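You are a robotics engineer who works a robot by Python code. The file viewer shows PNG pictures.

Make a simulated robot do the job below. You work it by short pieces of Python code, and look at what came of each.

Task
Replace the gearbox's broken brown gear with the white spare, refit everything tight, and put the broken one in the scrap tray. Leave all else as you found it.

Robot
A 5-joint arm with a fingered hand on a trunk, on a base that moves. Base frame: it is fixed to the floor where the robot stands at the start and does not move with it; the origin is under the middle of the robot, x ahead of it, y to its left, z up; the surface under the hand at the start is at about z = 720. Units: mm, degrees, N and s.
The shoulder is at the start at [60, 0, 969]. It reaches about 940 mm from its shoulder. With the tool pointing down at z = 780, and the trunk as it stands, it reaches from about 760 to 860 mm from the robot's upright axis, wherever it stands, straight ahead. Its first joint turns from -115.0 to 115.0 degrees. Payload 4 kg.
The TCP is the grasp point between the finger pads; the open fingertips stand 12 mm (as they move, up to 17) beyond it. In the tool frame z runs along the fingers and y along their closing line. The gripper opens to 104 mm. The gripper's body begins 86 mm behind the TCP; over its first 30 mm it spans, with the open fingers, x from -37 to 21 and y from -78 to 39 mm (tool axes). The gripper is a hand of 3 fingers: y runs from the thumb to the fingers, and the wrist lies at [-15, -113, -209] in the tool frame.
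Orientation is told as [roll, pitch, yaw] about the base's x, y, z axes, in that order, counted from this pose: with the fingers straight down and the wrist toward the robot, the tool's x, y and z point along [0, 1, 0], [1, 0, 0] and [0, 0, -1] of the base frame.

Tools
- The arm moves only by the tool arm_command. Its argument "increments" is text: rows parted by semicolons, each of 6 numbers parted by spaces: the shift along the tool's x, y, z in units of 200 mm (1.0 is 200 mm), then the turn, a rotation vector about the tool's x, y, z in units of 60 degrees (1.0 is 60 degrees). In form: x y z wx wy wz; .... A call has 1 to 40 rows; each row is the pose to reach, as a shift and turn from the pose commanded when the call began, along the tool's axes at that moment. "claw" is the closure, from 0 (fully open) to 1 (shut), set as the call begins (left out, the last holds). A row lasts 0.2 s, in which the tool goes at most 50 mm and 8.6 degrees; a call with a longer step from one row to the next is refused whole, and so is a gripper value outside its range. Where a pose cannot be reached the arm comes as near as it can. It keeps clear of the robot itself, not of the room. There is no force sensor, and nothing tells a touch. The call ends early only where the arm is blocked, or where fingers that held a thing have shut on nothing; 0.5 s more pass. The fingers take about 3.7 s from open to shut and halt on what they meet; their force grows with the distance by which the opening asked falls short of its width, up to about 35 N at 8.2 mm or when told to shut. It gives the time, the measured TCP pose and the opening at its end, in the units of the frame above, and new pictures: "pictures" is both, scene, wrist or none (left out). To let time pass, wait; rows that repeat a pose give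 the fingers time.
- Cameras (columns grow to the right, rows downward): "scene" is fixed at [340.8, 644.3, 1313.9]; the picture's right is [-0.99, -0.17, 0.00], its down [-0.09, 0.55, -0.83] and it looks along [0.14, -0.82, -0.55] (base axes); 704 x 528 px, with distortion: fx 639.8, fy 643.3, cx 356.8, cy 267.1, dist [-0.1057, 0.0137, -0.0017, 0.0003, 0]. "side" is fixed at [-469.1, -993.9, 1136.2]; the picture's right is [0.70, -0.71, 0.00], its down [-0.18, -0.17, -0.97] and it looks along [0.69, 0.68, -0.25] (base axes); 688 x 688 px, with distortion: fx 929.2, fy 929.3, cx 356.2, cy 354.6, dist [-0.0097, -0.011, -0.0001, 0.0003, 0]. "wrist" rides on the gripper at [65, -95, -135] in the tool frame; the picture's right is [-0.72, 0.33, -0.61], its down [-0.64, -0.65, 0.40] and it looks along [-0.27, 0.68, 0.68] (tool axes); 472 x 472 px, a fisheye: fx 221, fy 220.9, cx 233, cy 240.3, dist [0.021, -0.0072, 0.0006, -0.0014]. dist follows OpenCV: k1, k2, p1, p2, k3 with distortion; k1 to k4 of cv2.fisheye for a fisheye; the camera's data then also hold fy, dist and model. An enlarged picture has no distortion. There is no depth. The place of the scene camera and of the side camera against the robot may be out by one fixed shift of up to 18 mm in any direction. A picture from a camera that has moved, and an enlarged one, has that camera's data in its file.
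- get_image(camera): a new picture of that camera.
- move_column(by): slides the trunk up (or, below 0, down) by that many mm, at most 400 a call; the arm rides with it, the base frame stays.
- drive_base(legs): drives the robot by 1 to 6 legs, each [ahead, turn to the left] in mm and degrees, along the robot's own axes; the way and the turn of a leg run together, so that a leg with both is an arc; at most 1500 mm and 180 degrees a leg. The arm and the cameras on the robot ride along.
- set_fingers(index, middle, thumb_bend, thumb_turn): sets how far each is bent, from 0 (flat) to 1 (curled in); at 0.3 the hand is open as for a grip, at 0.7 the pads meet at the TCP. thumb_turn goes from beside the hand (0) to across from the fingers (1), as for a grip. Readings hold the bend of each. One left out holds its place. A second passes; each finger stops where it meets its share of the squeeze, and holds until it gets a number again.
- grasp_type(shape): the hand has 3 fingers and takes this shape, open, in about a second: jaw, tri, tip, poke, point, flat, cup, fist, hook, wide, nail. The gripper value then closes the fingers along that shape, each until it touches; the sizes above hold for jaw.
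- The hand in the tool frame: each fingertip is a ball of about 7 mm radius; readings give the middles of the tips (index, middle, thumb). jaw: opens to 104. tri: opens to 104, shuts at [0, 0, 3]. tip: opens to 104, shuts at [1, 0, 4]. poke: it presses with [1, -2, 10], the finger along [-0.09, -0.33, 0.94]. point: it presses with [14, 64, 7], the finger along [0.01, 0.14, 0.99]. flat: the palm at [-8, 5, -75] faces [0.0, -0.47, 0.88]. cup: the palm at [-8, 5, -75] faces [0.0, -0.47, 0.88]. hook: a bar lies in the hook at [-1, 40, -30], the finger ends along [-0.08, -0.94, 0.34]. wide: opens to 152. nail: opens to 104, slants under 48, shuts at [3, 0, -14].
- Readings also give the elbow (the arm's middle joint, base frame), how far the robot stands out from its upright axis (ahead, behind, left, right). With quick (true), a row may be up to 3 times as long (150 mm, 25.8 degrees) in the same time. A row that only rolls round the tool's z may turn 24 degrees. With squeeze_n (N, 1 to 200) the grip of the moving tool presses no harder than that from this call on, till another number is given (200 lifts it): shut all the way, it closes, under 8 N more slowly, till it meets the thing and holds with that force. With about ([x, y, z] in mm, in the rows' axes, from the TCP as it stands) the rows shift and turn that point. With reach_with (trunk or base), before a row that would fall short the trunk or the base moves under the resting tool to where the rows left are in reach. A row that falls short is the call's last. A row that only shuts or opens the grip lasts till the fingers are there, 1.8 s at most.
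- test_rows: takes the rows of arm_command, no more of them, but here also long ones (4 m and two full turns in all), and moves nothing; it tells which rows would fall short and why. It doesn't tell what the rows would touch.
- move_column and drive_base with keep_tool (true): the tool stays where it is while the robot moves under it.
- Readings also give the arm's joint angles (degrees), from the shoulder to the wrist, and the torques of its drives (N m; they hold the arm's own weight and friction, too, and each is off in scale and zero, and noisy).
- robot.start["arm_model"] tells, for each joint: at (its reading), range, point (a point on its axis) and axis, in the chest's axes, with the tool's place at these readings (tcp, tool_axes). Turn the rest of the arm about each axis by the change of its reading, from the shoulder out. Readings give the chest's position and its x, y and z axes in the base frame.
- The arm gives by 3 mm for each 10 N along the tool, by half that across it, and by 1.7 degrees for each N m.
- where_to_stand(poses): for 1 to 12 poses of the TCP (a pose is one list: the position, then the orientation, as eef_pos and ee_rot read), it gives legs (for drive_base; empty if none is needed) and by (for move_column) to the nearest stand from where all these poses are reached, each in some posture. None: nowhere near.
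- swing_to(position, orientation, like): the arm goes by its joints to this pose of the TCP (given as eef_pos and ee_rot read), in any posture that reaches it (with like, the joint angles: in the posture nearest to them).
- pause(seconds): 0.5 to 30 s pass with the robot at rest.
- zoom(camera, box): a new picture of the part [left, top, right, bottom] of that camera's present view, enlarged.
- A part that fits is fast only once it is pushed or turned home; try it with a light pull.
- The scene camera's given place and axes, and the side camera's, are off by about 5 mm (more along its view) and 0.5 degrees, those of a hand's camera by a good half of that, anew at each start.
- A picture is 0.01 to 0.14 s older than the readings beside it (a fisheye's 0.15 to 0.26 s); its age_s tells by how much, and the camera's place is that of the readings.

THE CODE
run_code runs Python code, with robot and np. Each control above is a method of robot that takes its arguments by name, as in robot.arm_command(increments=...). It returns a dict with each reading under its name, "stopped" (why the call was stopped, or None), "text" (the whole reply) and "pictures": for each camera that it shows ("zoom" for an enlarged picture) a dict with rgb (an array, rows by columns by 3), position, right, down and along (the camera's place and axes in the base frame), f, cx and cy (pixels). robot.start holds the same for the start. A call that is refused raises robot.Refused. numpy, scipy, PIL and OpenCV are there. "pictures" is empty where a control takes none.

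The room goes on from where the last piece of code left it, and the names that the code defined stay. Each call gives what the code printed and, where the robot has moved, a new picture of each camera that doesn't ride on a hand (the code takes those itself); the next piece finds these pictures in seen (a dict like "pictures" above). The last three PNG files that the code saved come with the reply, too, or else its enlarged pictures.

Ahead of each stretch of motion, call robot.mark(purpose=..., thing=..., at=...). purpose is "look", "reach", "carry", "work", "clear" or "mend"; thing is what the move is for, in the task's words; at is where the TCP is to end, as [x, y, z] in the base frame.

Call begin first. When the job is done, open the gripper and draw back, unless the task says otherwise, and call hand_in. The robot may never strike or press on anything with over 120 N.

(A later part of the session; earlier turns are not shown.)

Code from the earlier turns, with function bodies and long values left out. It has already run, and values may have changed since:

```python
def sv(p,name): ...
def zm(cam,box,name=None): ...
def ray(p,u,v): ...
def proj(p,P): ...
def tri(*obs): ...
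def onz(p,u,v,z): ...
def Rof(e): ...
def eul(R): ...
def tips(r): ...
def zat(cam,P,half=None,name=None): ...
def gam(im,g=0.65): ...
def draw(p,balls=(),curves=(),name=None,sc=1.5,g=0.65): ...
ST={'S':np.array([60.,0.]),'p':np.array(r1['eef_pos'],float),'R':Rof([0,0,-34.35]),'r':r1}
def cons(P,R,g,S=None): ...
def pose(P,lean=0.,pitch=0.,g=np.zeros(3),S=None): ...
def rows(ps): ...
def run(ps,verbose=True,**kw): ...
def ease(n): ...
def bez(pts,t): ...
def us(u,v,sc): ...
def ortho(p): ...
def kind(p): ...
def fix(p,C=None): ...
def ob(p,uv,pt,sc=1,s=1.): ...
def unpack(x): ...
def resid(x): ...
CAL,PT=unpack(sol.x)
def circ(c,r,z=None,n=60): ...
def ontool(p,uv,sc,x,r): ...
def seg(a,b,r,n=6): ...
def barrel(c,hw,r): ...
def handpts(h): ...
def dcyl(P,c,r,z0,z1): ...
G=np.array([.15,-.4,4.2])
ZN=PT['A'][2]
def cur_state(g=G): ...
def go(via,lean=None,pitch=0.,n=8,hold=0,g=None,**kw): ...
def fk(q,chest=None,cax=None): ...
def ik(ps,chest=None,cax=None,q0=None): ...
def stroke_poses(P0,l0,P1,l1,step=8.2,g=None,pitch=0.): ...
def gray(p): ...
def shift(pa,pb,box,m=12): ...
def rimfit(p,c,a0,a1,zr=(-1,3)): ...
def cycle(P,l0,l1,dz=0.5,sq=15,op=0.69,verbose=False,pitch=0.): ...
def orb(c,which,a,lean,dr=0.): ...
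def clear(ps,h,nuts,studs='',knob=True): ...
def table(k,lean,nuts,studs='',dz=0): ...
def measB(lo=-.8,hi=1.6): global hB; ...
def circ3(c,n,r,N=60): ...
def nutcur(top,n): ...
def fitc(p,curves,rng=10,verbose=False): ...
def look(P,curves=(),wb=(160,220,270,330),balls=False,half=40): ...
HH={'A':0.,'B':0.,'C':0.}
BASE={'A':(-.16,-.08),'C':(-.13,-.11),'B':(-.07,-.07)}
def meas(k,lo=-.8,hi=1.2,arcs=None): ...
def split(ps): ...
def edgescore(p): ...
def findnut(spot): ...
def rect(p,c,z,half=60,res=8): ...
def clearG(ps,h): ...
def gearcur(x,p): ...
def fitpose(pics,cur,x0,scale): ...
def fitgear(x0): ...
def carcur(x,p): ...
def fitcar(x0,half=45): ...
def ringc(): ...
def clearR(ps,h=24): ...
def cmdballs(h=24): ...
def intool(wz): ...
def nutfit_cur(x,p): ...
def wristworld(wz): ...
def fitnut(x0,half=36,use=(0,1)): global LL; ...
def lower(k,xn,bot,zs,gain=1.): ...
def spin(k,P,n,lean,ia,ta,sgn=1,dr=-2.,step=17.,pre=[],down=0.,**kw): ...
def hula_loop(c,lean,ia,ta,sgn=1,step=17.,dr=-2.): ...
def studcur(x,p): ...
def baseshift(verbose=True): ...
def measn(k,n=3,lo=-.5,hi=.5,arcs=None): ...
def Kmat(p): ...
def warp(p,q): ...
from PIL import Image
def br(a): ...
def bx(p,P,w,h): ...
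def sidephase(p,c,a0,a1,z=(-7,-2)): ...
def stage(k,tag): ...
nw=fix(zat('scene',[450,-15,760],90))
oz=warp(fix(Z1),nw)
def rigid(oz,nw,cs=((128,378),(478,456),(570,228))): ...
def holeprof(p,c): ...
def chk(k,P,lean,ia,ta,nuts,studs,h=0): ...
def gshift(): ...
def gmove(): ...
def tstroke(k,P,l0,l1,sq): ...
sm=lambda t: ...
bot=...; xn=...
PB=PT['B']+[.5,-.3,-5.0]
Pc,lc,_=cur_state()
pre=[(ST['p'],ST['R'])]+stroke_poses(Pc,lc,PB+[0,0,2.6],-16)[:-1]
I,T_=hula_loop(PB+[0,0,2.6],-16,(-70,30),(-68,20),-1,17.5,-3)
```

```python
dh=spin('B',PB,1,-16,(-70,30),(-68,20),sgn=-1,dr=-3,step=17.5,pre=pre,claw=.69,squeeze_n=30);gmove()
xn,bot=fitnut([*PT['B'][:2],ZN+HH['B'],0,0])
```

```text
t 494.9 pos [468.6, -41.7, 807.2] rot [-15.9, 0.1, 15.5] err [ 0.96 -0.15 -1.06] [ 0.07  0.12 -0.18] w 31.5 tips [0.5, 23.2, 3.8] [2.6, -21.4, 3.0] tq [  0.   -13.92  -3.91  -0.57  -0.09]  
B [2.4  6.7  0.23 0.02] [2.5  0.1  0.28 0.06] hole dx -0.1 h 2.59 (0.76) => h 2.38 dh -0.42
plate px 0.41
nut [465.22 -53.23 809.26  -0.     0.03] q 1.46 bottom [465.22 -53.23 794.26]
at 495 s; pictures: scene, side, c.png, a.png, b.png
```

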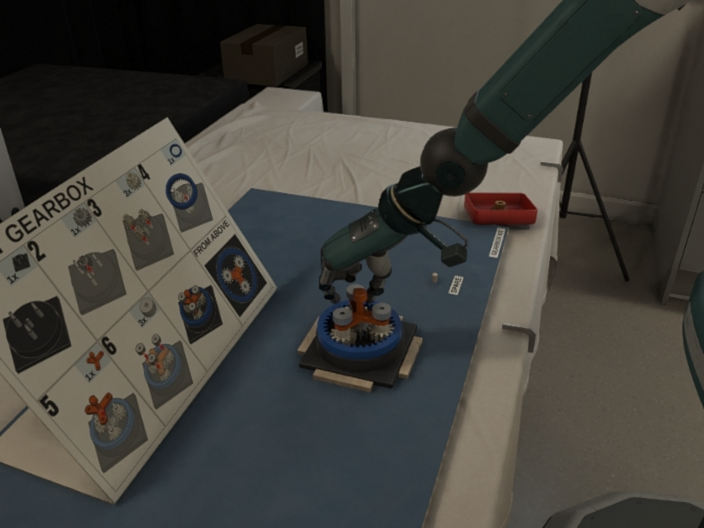

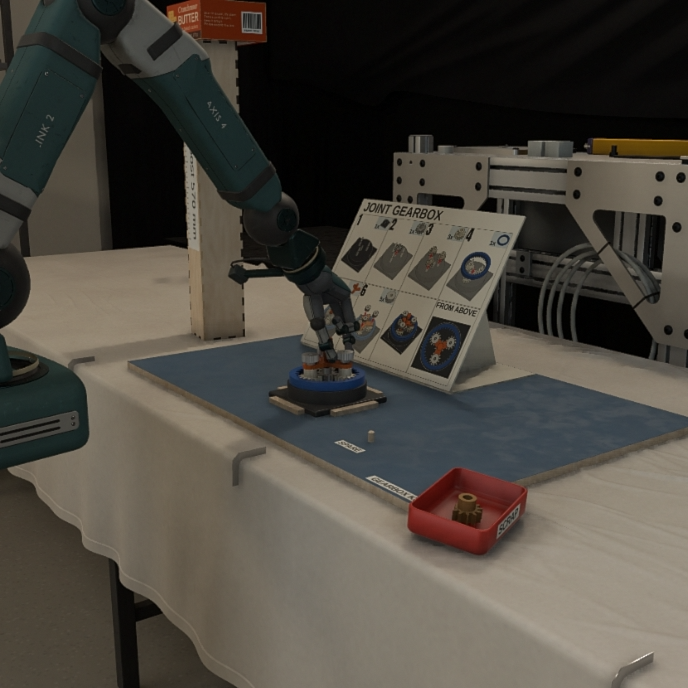

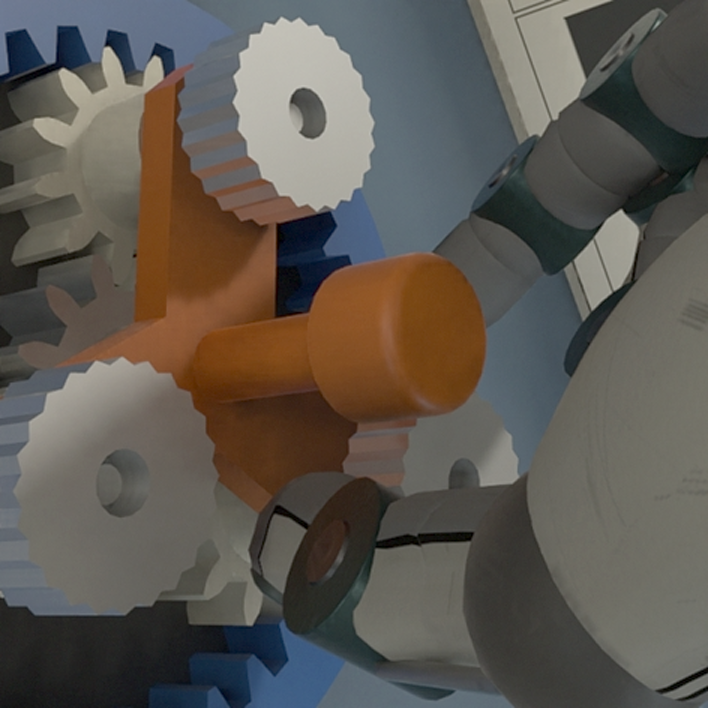

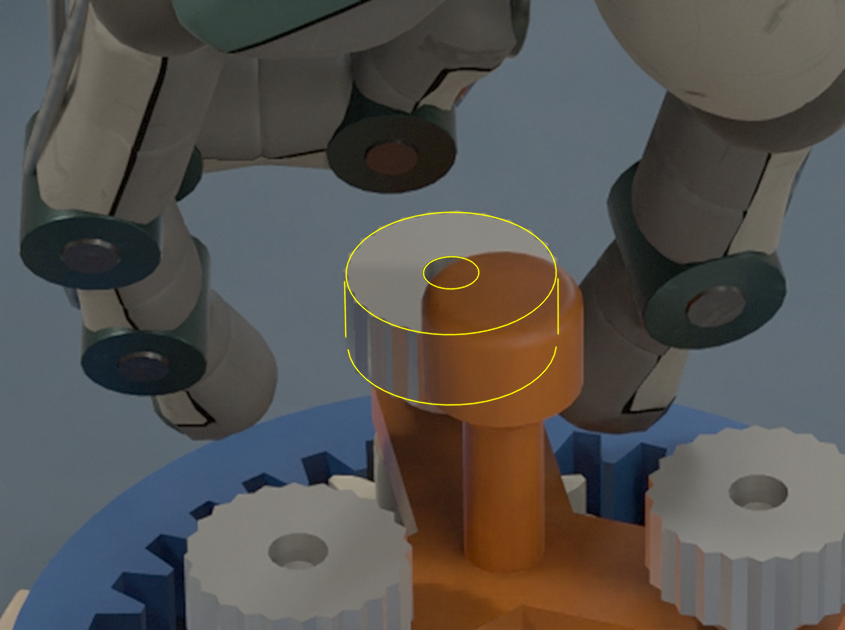

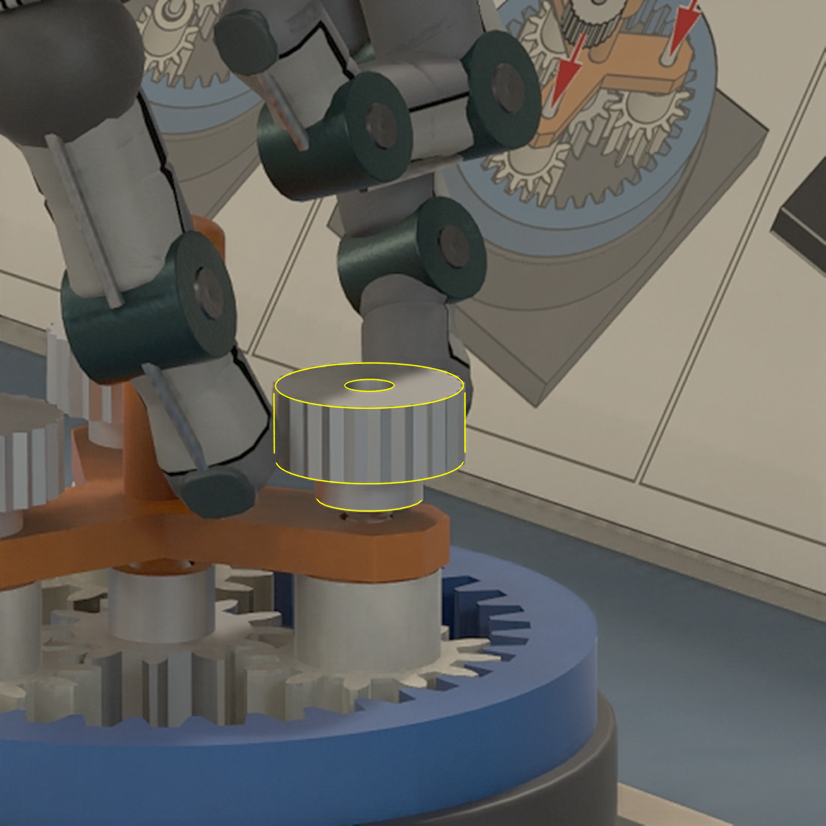

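```python
for i in range(8):
    if HH['B']<.3: break
    n=2 if HH['B']>.85 else 1
    dh=spin('B',PB,n,-16,(-70,30),(-66,20),sgn=-1,dr=-2.8,step=17.5)
    f=ST['r']['fingertips']
    if gmove()>.9 or dh>-.15*n or f[0][1]>27 or f[2][1]<-28 or f[2][1]>-19: break
xn,bot=fitnut([*PT['B'][:2],ZN+HH['B'],0,0])
```

```text
t 502.2 pos [467.5, -42.0, 806.2] rot [-15.9, 0.1, 15.5] err [-0.14 -0.45 -1.25] [ 0.07  0.12 -0.18] w 32.1 tips [0.6, 22.8, 4.0] [1.8, -22.0, 2.9] tq [ -0.03 -13.45  -4.06  -0.51  -0.19]  
B [1.57 0.2  0.23 0.03] [1.67 8.9  0.31 0.06] hole dx 0.2 h 1.77 (0.69) => h 1.56 dh -0.82
plate px 0.34
t 509.5 pos [468.1, -43.4, 806.1] rot [-16.0, 0.1, 15.5] err [ 0.46 -1.85 -0.52] [-0.03  0.1  -0.18] w 32.3 tips [0.6, 22.8, 4.0] [2.8, -20.9, 3.0] tq [  0.53 -13.5   -3.98  -0.56  -0.13]  
B [0.78 3.3  0.24 0.02] [ 0.91 11.9   0.28  0.05] hole dx 0.4 h 1.06 (0.62) => h 0.77 dh -0.79
plate px 0.33
t 513.4 pos [467.7, -41.4, 807.1] rot [-15.8, 0.2, 15.5] err [0.06 0.15 0.87] [ 0.14  0.25 -0.18] w 31.7 tips [0.7, 23.2, 3.9] [1.2, -22.6, 3.3] tq [  0.38 -13.81  -4.21  -0.58  -0.16]  
B [ 0.38 12.5   0.23  0.02] [0.51 6.4  0.31 0.06] hole dx 0.5 h 0.69 (0.57) => h 0.37 dh -0.40
plate px 0.39
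t 517.3 pos [466.5, -43.7, 806.6] rot [-15.7, 0.0, 15.3] err [-1.14 -2.15  0.77] [ 0.29  0.08 -0.38] w 30.7 tips [0.7, 23.2, 3.9] [1.2, -22.6, 3.3] tq [  0.08 -13.14  -3.99  -0.52  -0.17]  
B [-0.04 11.4   0.23  0.03] [0.11 5.4  0.32 0.06] hole dx 0.4 h 0.12 (0.55) => h -0.04 dh -0.41
plate px 0.40
nut [465.11 -53.14 806.83  -0.05   0.13] q 1.42 bottom [465.07 -53.16 791.83]
at 517 s; pictures: scene, side, c.png, a.png, b.png
```

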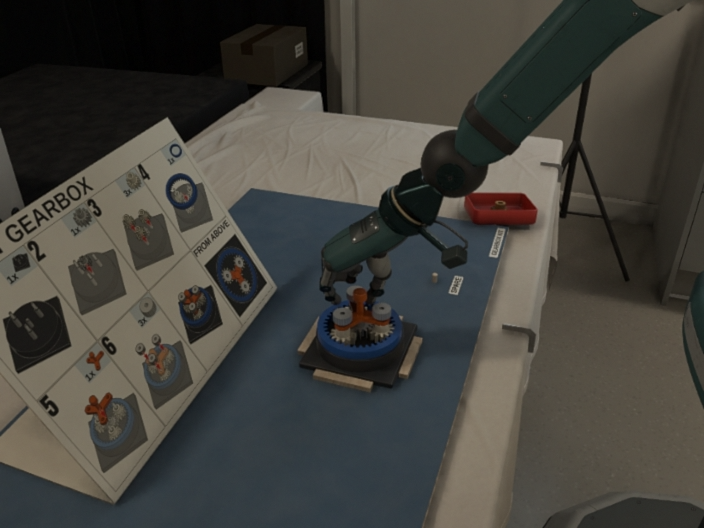

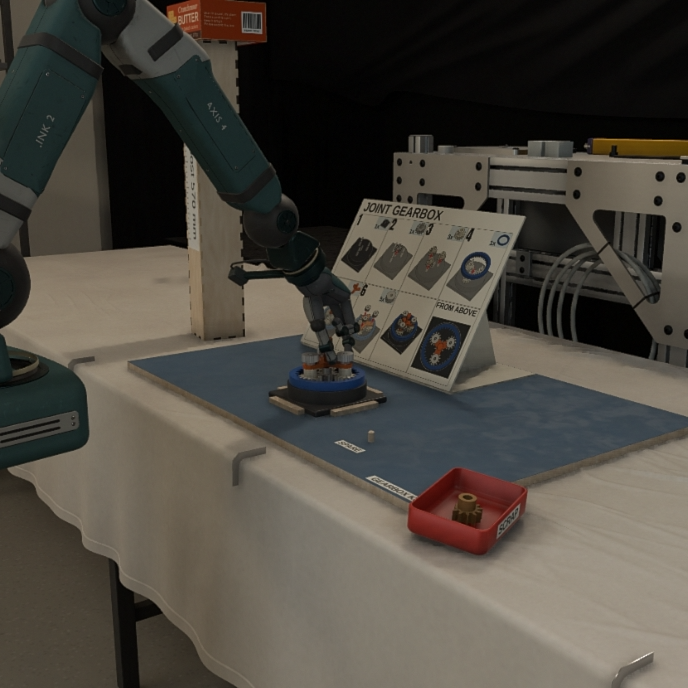

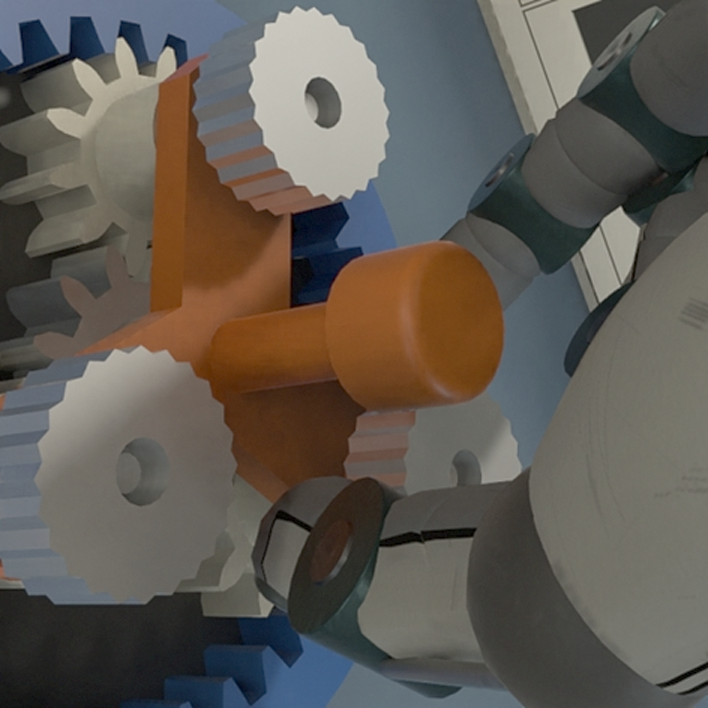

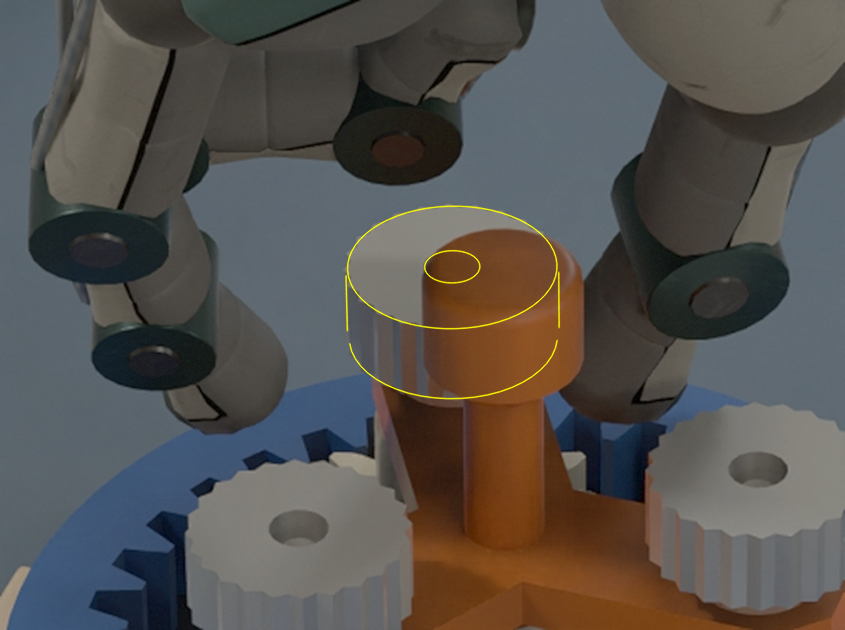

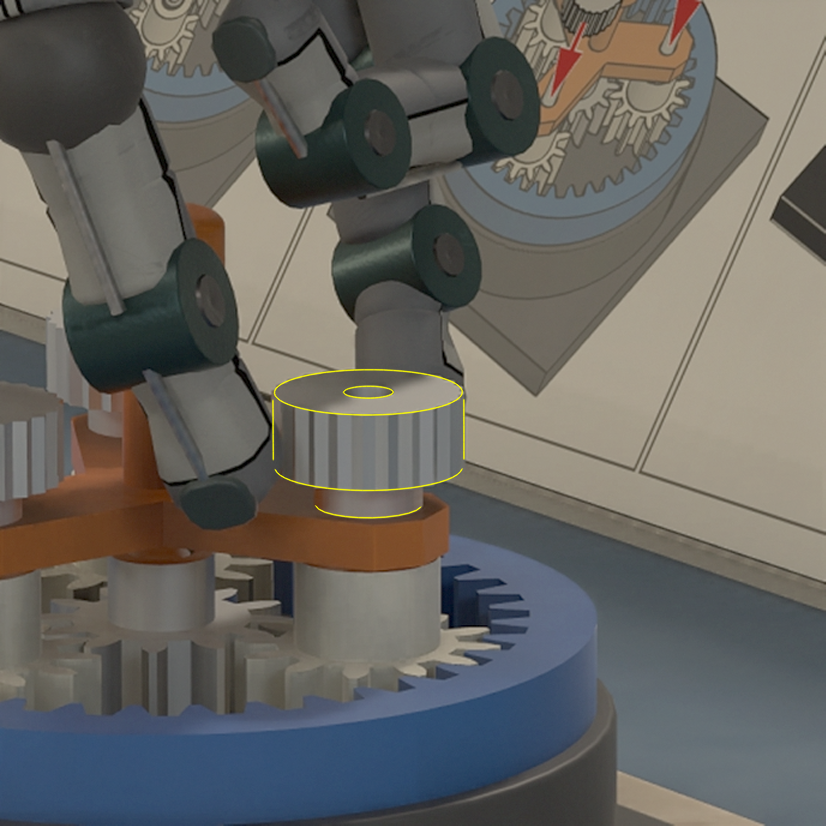

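```python
PB=np.r_[465.15+.4,-53.2,ZN-5]
tstroke('B',PB,-16,3,35)
```

```text
free [[-0.05 11.5   0.22  0.02  0.04  4.8   0.23  0.05]]
t 520.0 pos [464.7, -52.3, 805.1] rot [3.2, 0.1, -12.1] err [-1.17  1.34 -0.97] [ 0.22  0.06 -0.21] w 16.8 tips [0.8, 16.0, 4.7] [-2.7, -14.9, 3.5] tq [  1.31 -15.87  -5.67  -1.41  -0.15]  
held [[-0.09  9.5   0.22  0.03  0.    2.7   0.26  0.04]]
at 520 s; pictures: scene, side, 752_zoom.png, 754_zoom.png
```

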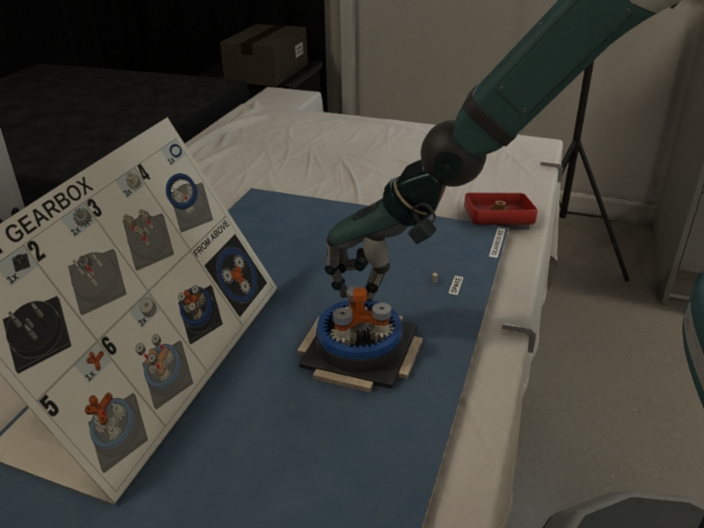

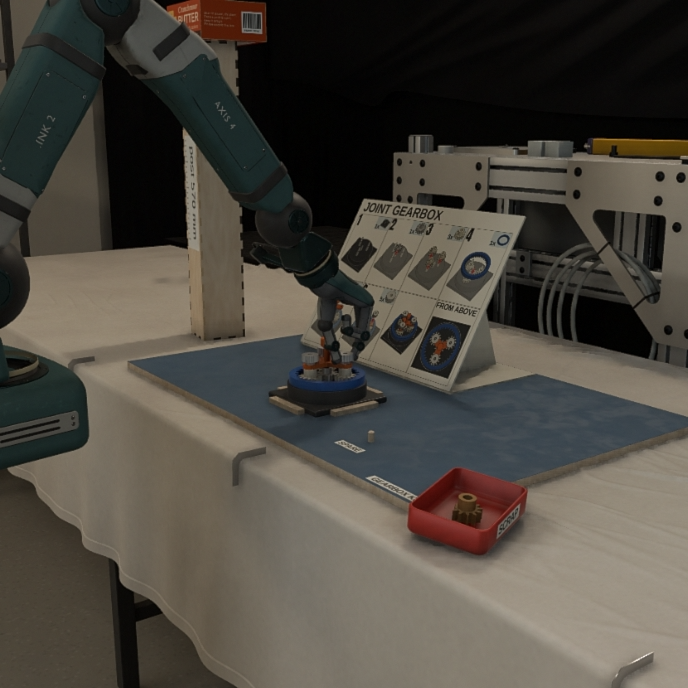

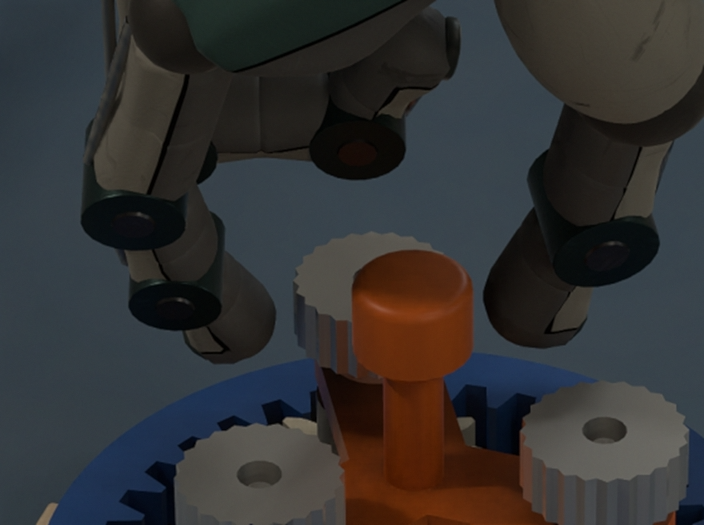

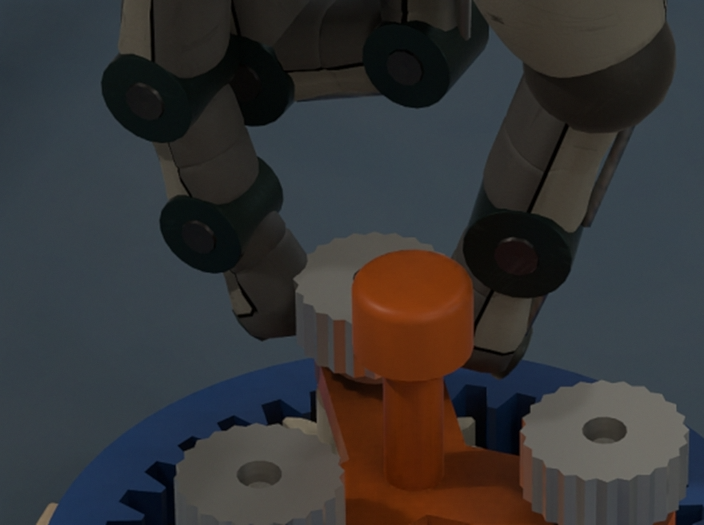

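```python
ringc()
p=fix(zat('scene',[450,-15,760],90))
for nm,b_ in dict(ringL=(182,190,235,260),ringR=(470,190,525,260),ringF=(310,295,400,335),gearC=(245,255,330,290),gearA=(400,240,470,272),sun=(335,225,395,255)).items(): print(nm,shift(nw,p,b_,8))
Image.fromarray(br(p['rgb'])).resize((1408,1050)).save('a.png')
d=fix(zat('side',[453,-24,778],48));Image.fromarray(br(d['rgb'])).resize((1200,1200)).save('b.png')
```

```text
ring off [ 2.03 -0.65] 0.73
ringL [ 0.1  -0.16  0.99]
ringR [ 0.12 -0.09  0.96]
ringF [-0.14 -0.19  0.99]
gearC [-0.04 -0.2   0.98]
gearA [ 0.07 -0.06  0.81]
sun [ 0.07 -0.17  0.98]
at 520 s; pictures: a.png, b.png
```

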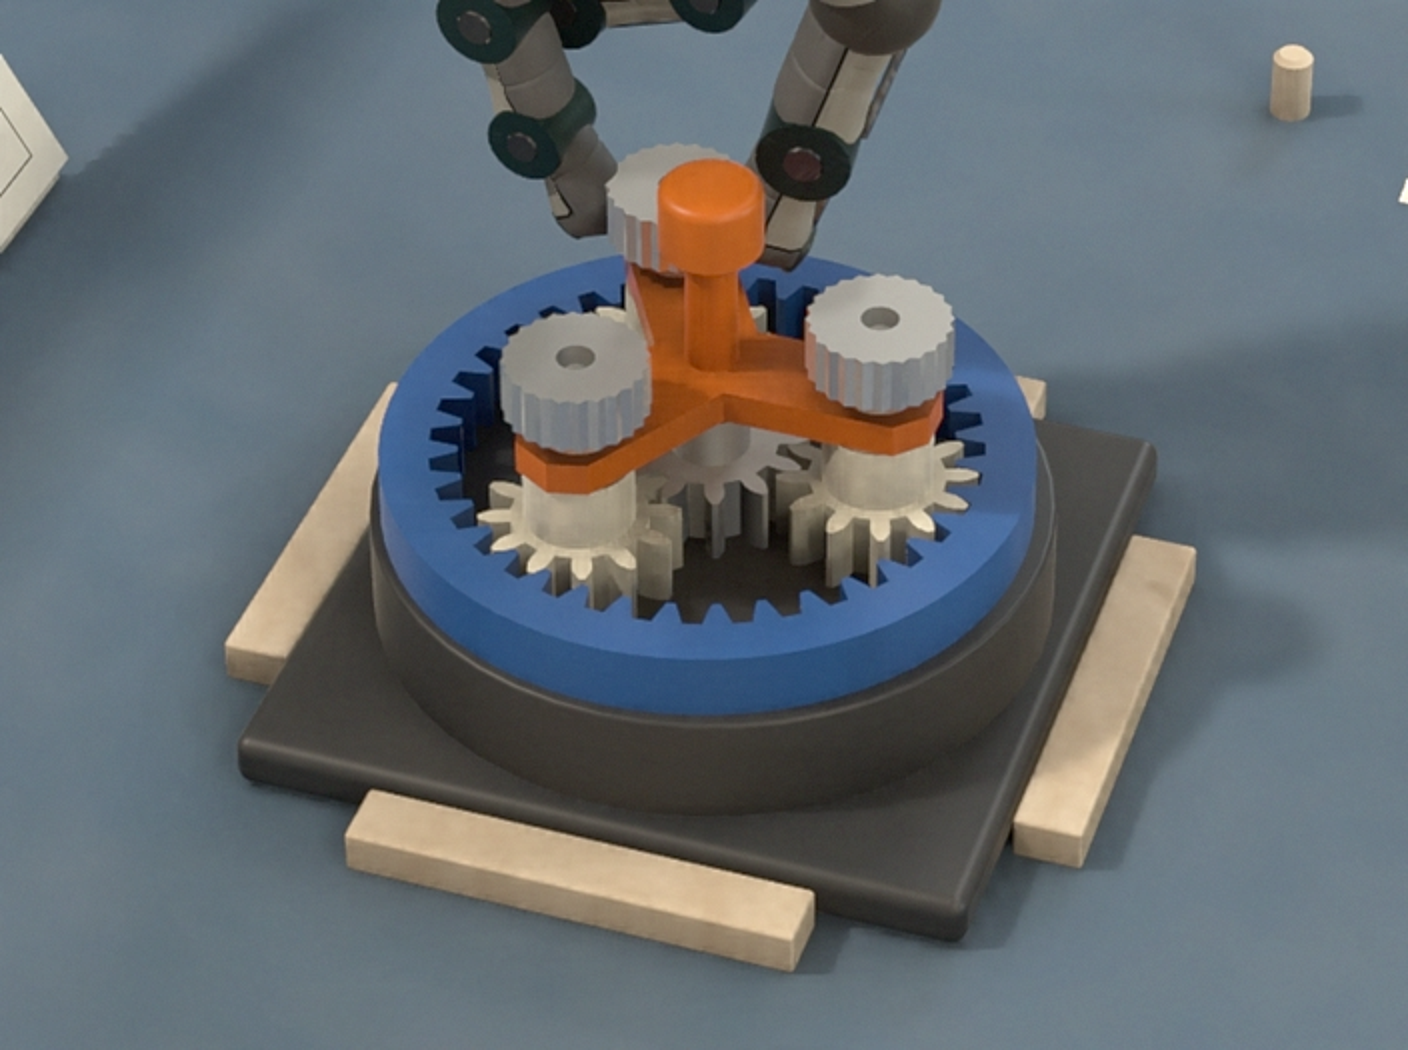

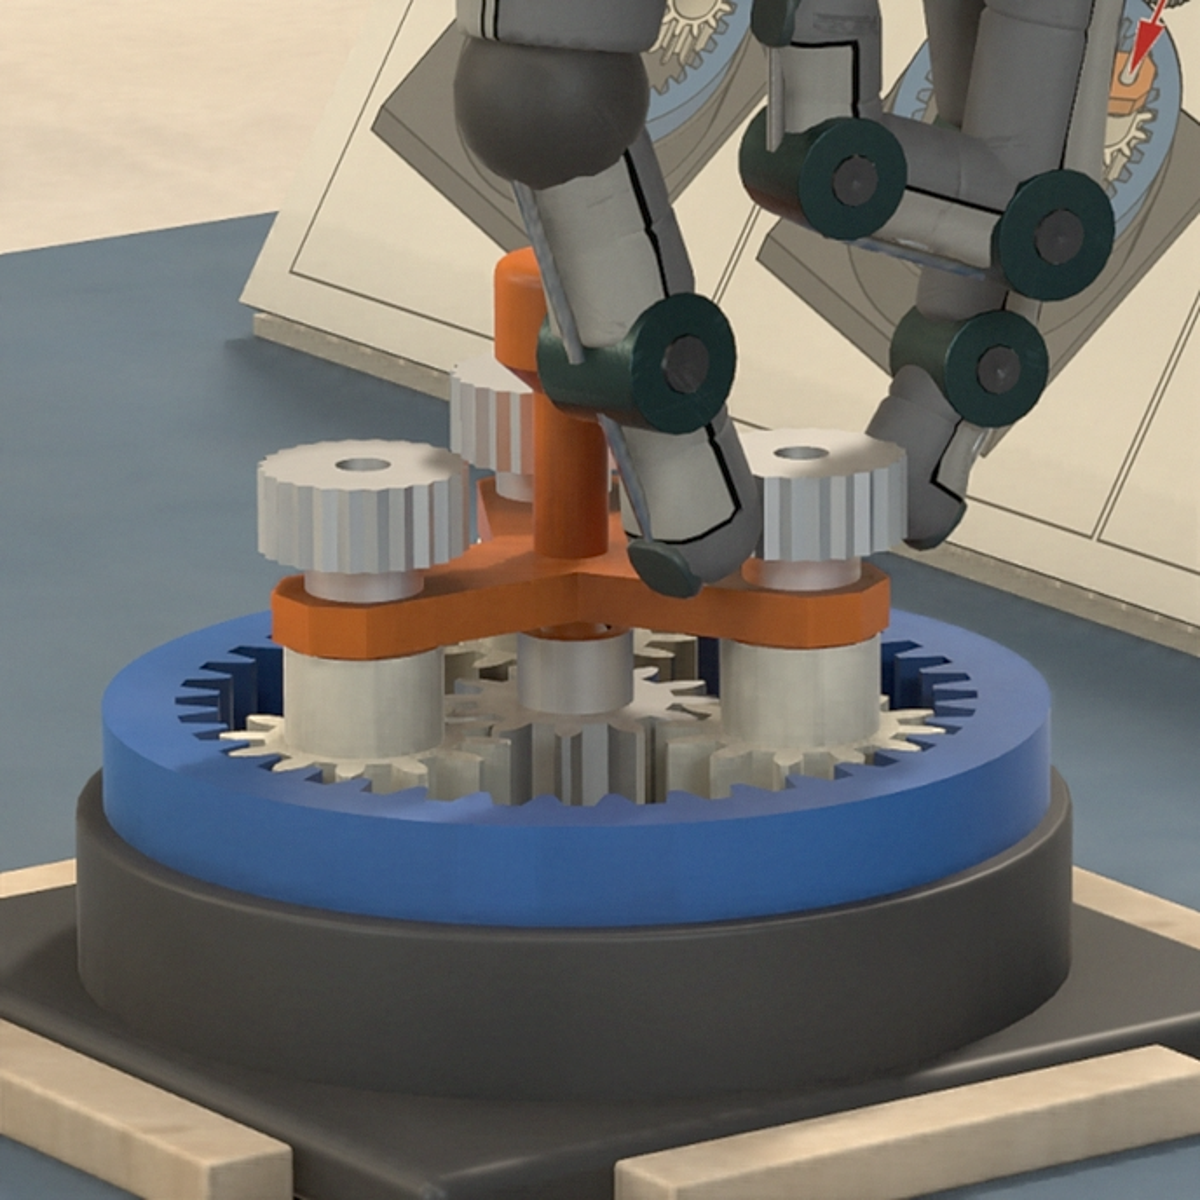

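```python
tstroke('B',PB+[0,0,.3],-14,3,35)
```

```text
free [[-0.1   5.9   0.22  0.03 -0.   14.5   0.24  0.04]]
t 524.4 pos [465.4, -53.3, 806.7] rot [3.1, 0.3, -12.0] err [-0.47  0.34  0.33] [ 0.16  0.27 -0.11] w 16.6 tips [-0.1, 16.7, 3.6] [-1.2, -16.4, 2.0] tq [  0.82 -14.02  -4.86  -0.96  -0.13]  
held [[-0.17 11.4   0.23  0.02 -0.04  5.1   0.27  0.05]]
at 524 s; pictures: scene, side, 760_zoom.png, 762_zoom.png
```

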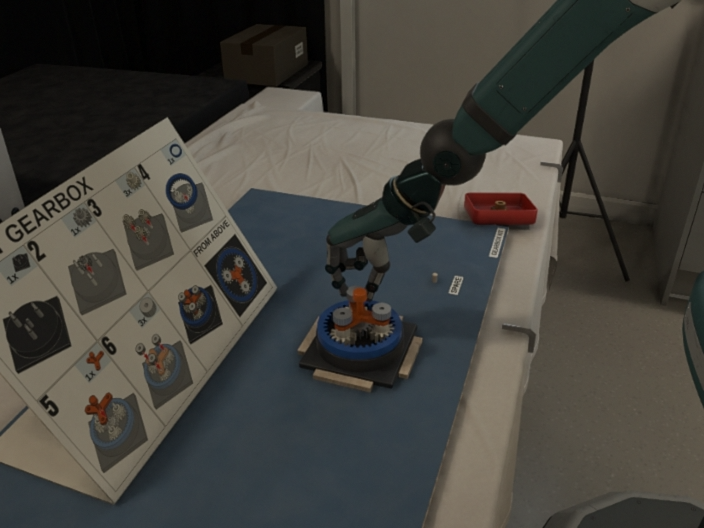

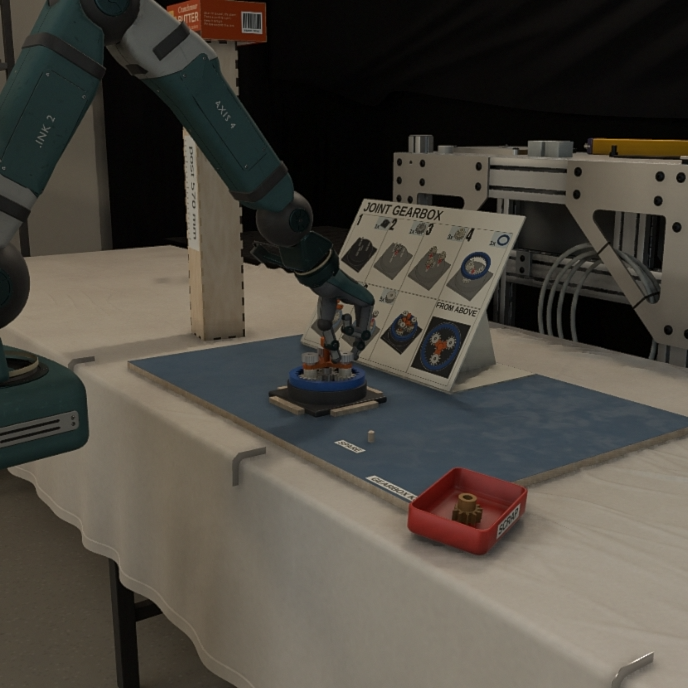

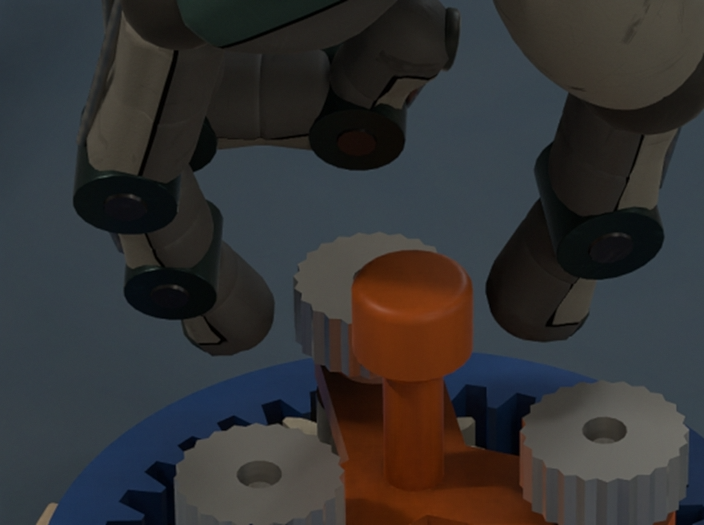

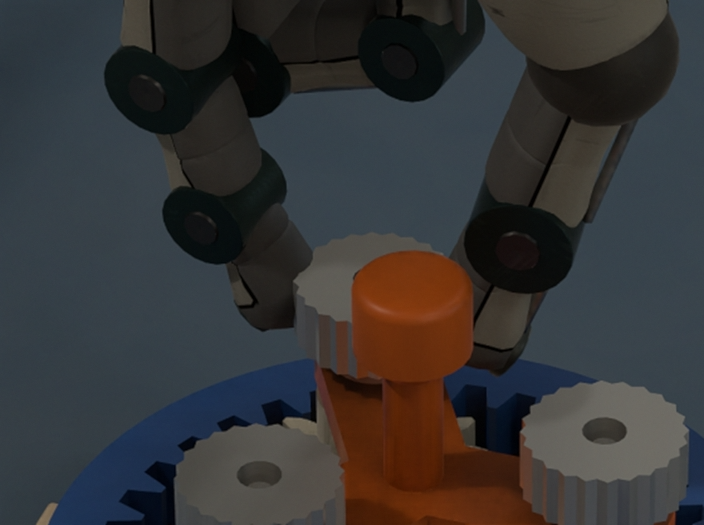

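```python
tstroke('B',PB+[0,0,.3],-14,3,35)
```

```text
free [[-0.14 10.1   0.22  0.04 -0.03  3.5   0.26  0.04]]
t 528.8 pos [465.0, -53.5, 806.3] rot [3.0, 0.1, -11.9] err [-0.87  0.14 -0.07] [ 0.02  0.1  -0.01] w 16.7 tips [0.4, 15.8, 4.2] [-2.6, -16.0, 1.3] tq [ -1.44 -13.83  -4.41  -0.64  -0.04]  
held [[-0.21 12.2   0.23  0.02 -0.07  6.    0.29  0.05]]
at 529 s; pictures: scene, side, 765_zoom.png, 767_zoom.png
```

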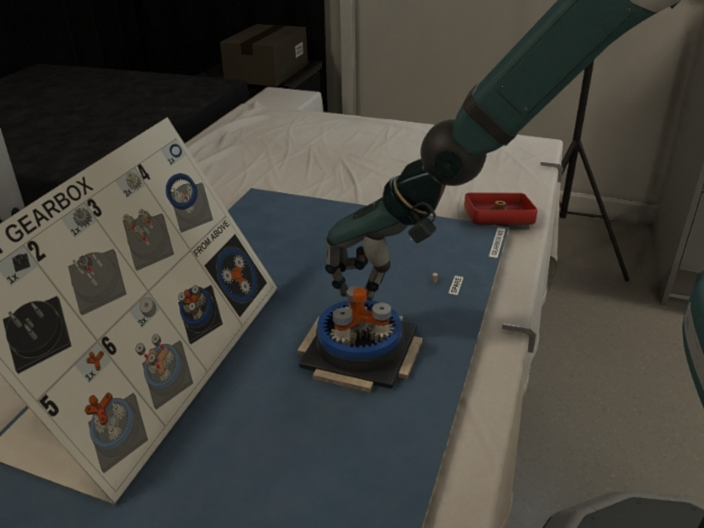

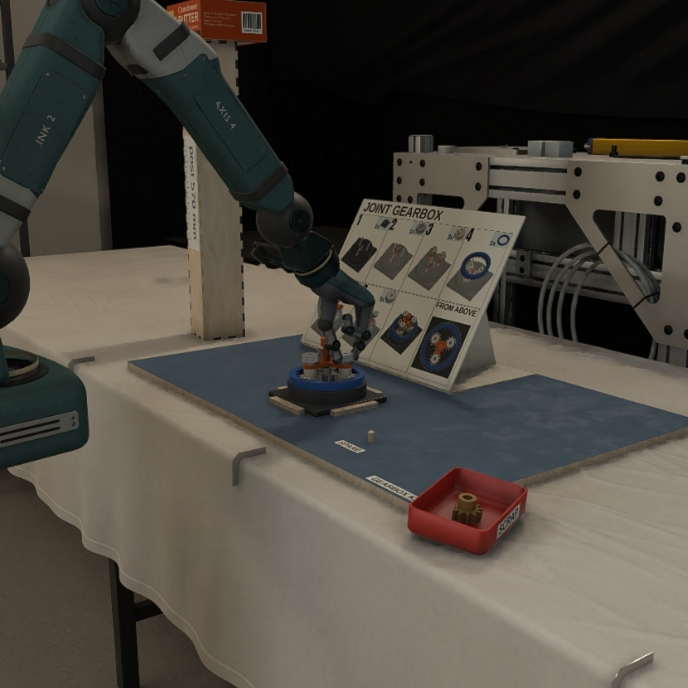

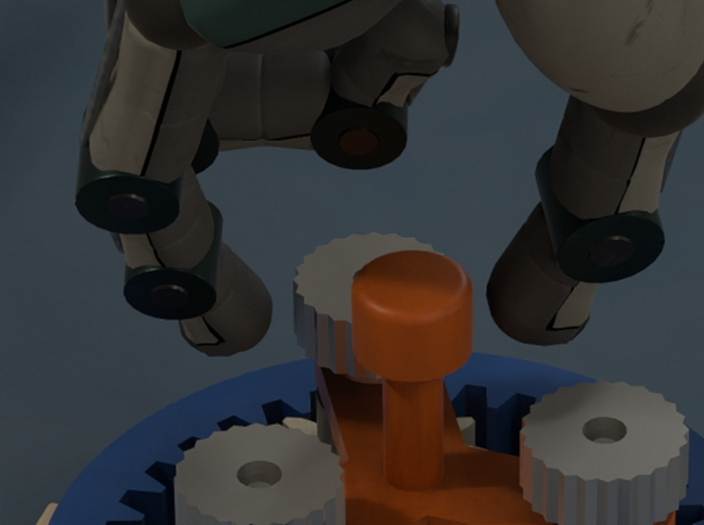

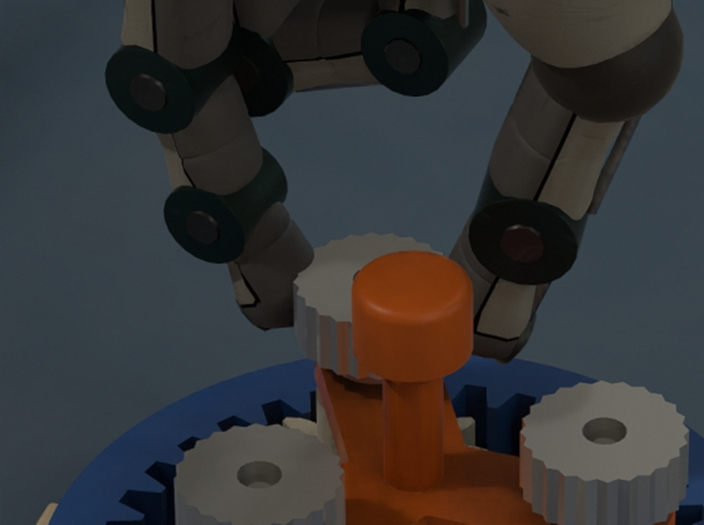

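```python
tstroke('B',PB+[0,0,.3],-12,3,35)
```

```text
free [[-0.16 10.3   0.22  0.03 -0.02  3.7   0.27  0.04]]
t 533.1 pos [463.6, -52.0, 805.3] rot [3.0, 0.1, -12.0] err [-2.27  1.64 -1.07] [ 0.02  0.1  -0.11] w 16.0 tips [1.3, 15.7, 2.9] [-2.4, -15.3, 3.1] tq [  1.45 -14.3   -5.13  -1.08  -0.16]  
held [[-0.24 14.3   0.23  0.03 -0.1   8.    0.29  0.05]]
at 533 s; pictures: scene, side, 770_zoom.png, 772_zoom.png
```

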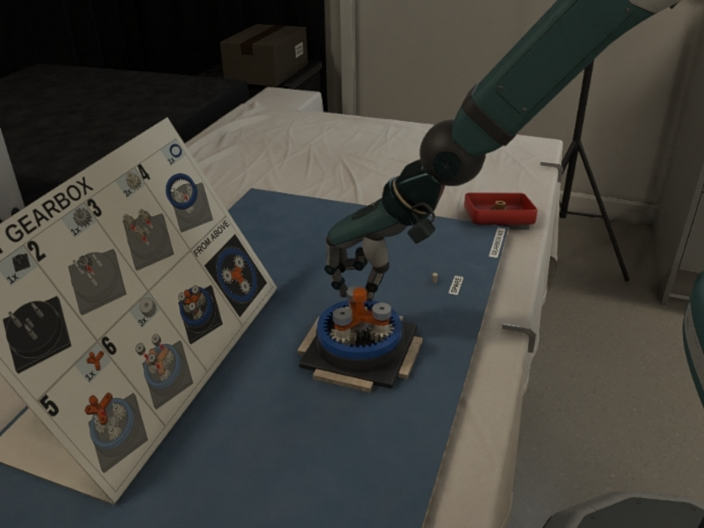

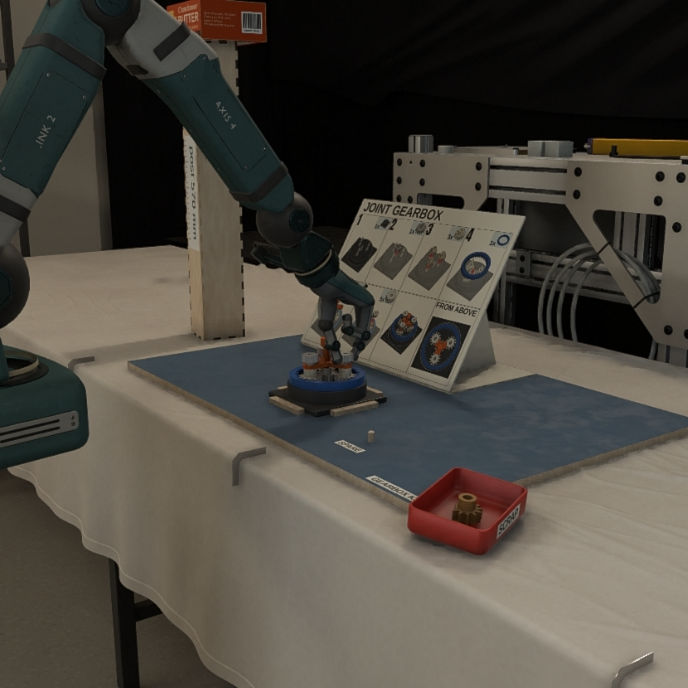

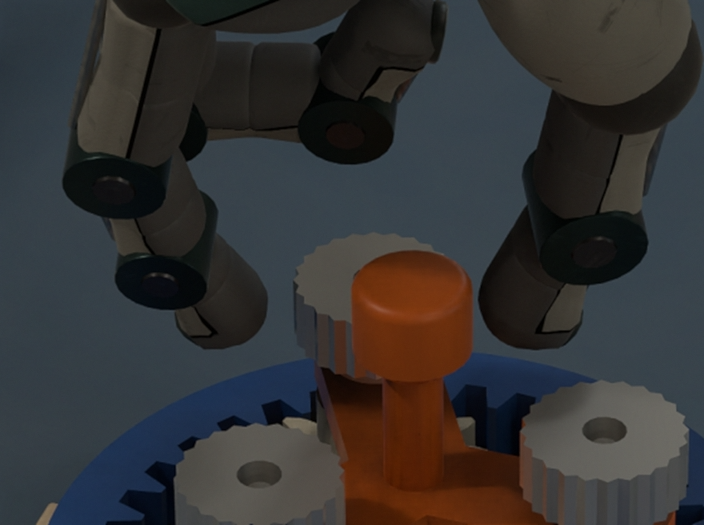

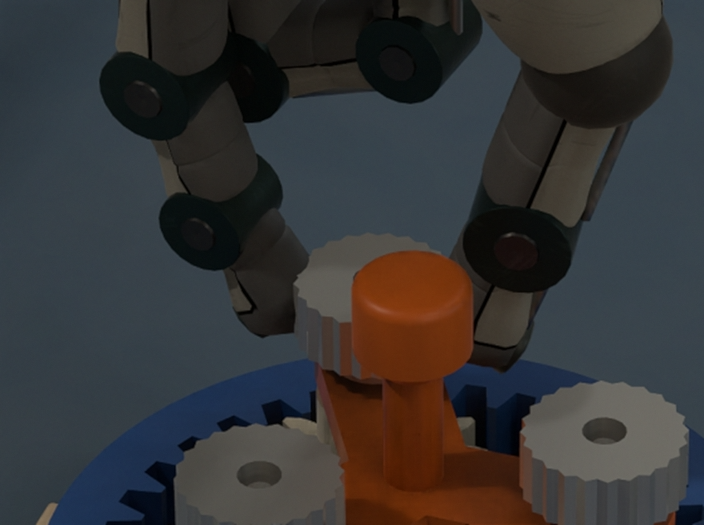

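```python
tstroke('B',PB+[0,0,.3],-12,3,35)
```

```text
free [[-0.15 14.3   0.24  0.03 -0.04  8.    0.26  0.03]]
t 537.5 pos [465.5, -53.0, 806.8] rot [3.1, 0.0, -12.1] err [-0.37  0.64  0.43] [ 0.1  -0.02 -0.21] w 16.6 tips [1.0, 14.6, 2.8] [-4.9, -15.9, 2.7] tq [ -0.3  -15.34  -4.08  -0.4   -0.06]  
held [[-0.25 12.3   0.23  0.03 -0.11  6.    0.29  0.05]]
at 537 s; pictures: scene, side, 775_zoom.png, 777_zoom.png
```

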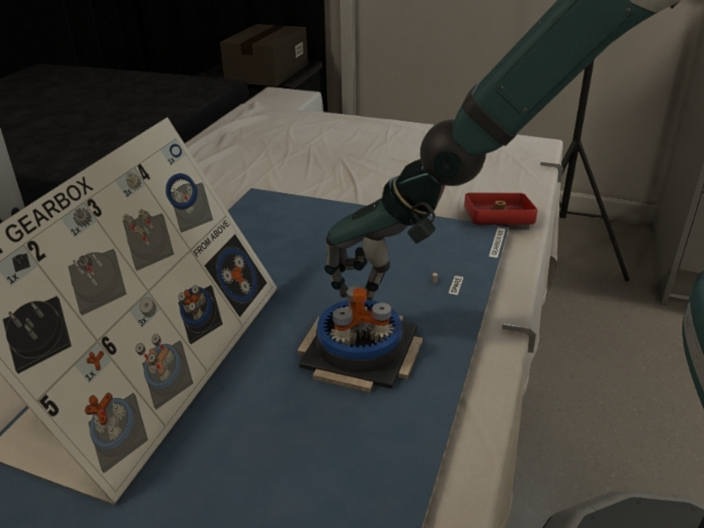

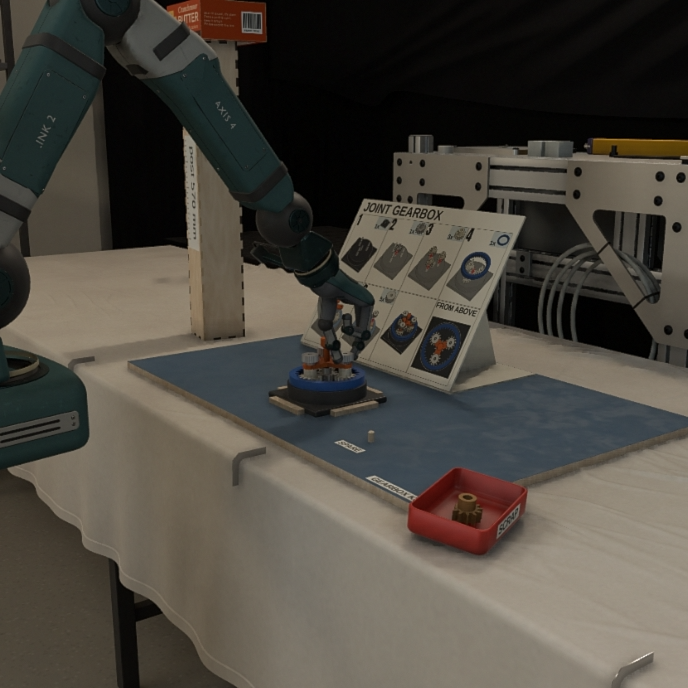

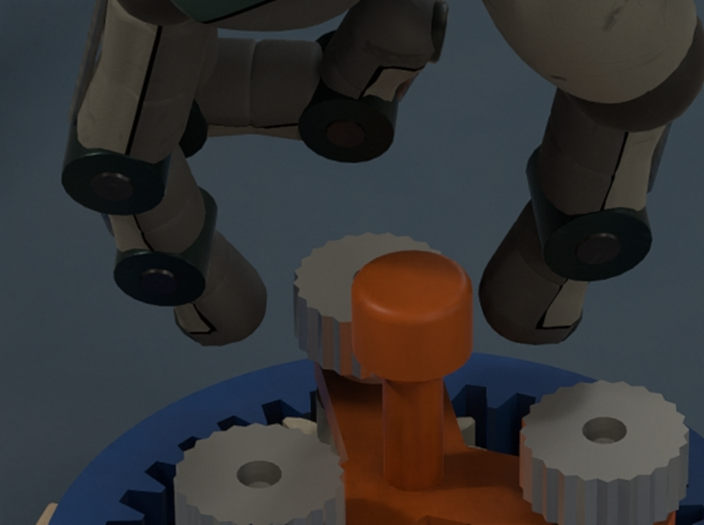

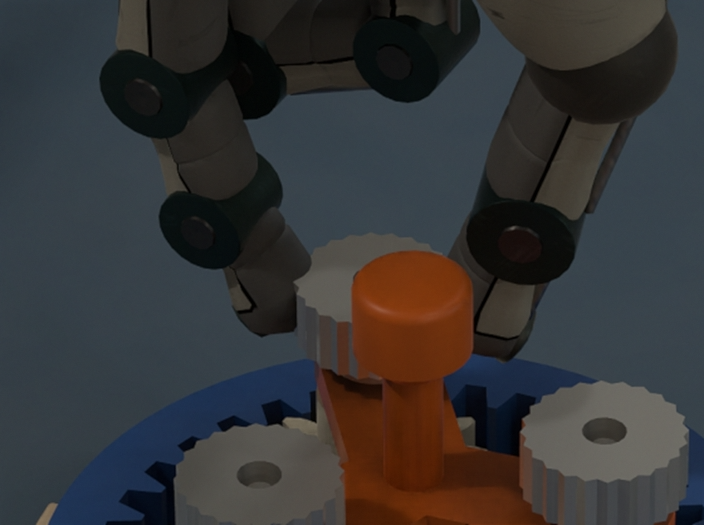

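```python
P0,l0,_=cur_state();Pe=np.array([410.,-75,930])
via=[P0+[0,-4,50],P0+[-10,-15,105],Pe]
ps=[pose(bez([P0]+via,t),l0+(0-l0)*t,0,G) for t in ease(12)]
print([round(float(clear(p,min(59,24+2.9*(i+2)),'ABC')),1) for i,p in enumerate(ps)])
t=robot.test_rows(increments=rows(ps))['text'][:60];print(t)
assert t.startswith('every row')
robot.mark(purpose='clear',thing='gearbox',at=list(np.round(ps[-1][0],1)))
run([(ST['p'],ST['R'])],claw=.69)
HH['B']=-.1;measn('B',1)
run(ps,claw=0)
for k in 'ABC': measn(k,1)
for k in 'ABC': fitnut([*PT[k][:2],ZN,0,0])
fitcar([454.4,-25,791.7,0,0,171.3]);ringc()
p=fix(zat('scene',[450,-15,760],90));T=rigid(oz,p)
Image.fromarray(br(p['rgb'])).resize((1408,1050)).save('a.png')
d=fix(zat('side',[453,-24,778],48));Image.fromarray(br(d['rgb'])).resize((1200,1200)).save('b.png')
t_=fix(zat('side',[262,-443,745],75));Image.fromarray(br(t_['rgb'])).save('c.png')
```

```text
[8.6, 9.6, 17.2, 25.3, 39.8, 57.8, 76.5, 88.1, 96.7, 103.0, 106.9, 108.1]
every row is in reach
fingertips at the last pose, as now be
t 538.8 pos [464.9, -54.4, 807.7] rot [3.1, 0.1, -12.2] err [-0.97 -0.76  1.33] [ 0.12  0.08 -0.31] w 33.8 tips [0.2, 23.1, 3.9] [0.7, -23.8, 2.9] tq [  0.19 -13.74  -3.99  -0.59  -0.2 ]  
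[[-0.18 12.3   0.24  0.03 -0.07  5.8   0.25  0.04]]
t 541.7 pos [412.4, -74.9, 934.0] rot [0.2, 0.1, -11.5] err [ 2.04  0.32 -0.2 ] [ 0.22  0.06 -0.4 ] w 99.9 tips [-0.1, 54.0, 4.5] [0.3, -59.1, 2.3] tq [ 0.14 -9.48 -5.66 -0.68 -0.18]  
[[0.03 9.9  0.23 0.03 0.06 3.4  0.24 0.03]]
[[-0.17 12.3   0.23  0.03 -0.07  5.9   0.25  0.04]]
[[-0.1  13.5   0.24  0.03 -0.09  5.9   0.27  0.02]]
nut [424.55 -20.52 806.91   0.05   0.21] q 1.90 bottom [424.49 -20.5  791.91]
nut [465.15 -53.1  806.72   0.13   0.11] q 1.47 bottom [465.13 -53.06 791.72]
nut [473.17  -1.87 806.76  -0.06   0.12] q 1.48 bottom [473.14  -1.89 791.76]
carrier [455.24 -23.42 790.33   0.04   0.06 171.09] q 0.95
ring off [ 2.02 -0.62] 0.72
shift [ 0.96 -1.53] deg 0.02829262448804468 res [-0.02 -0.02 -0.    0.04  0.02 -0.02]
at 542 s; pictures: scene, side, a.png, b.png, c.png
```

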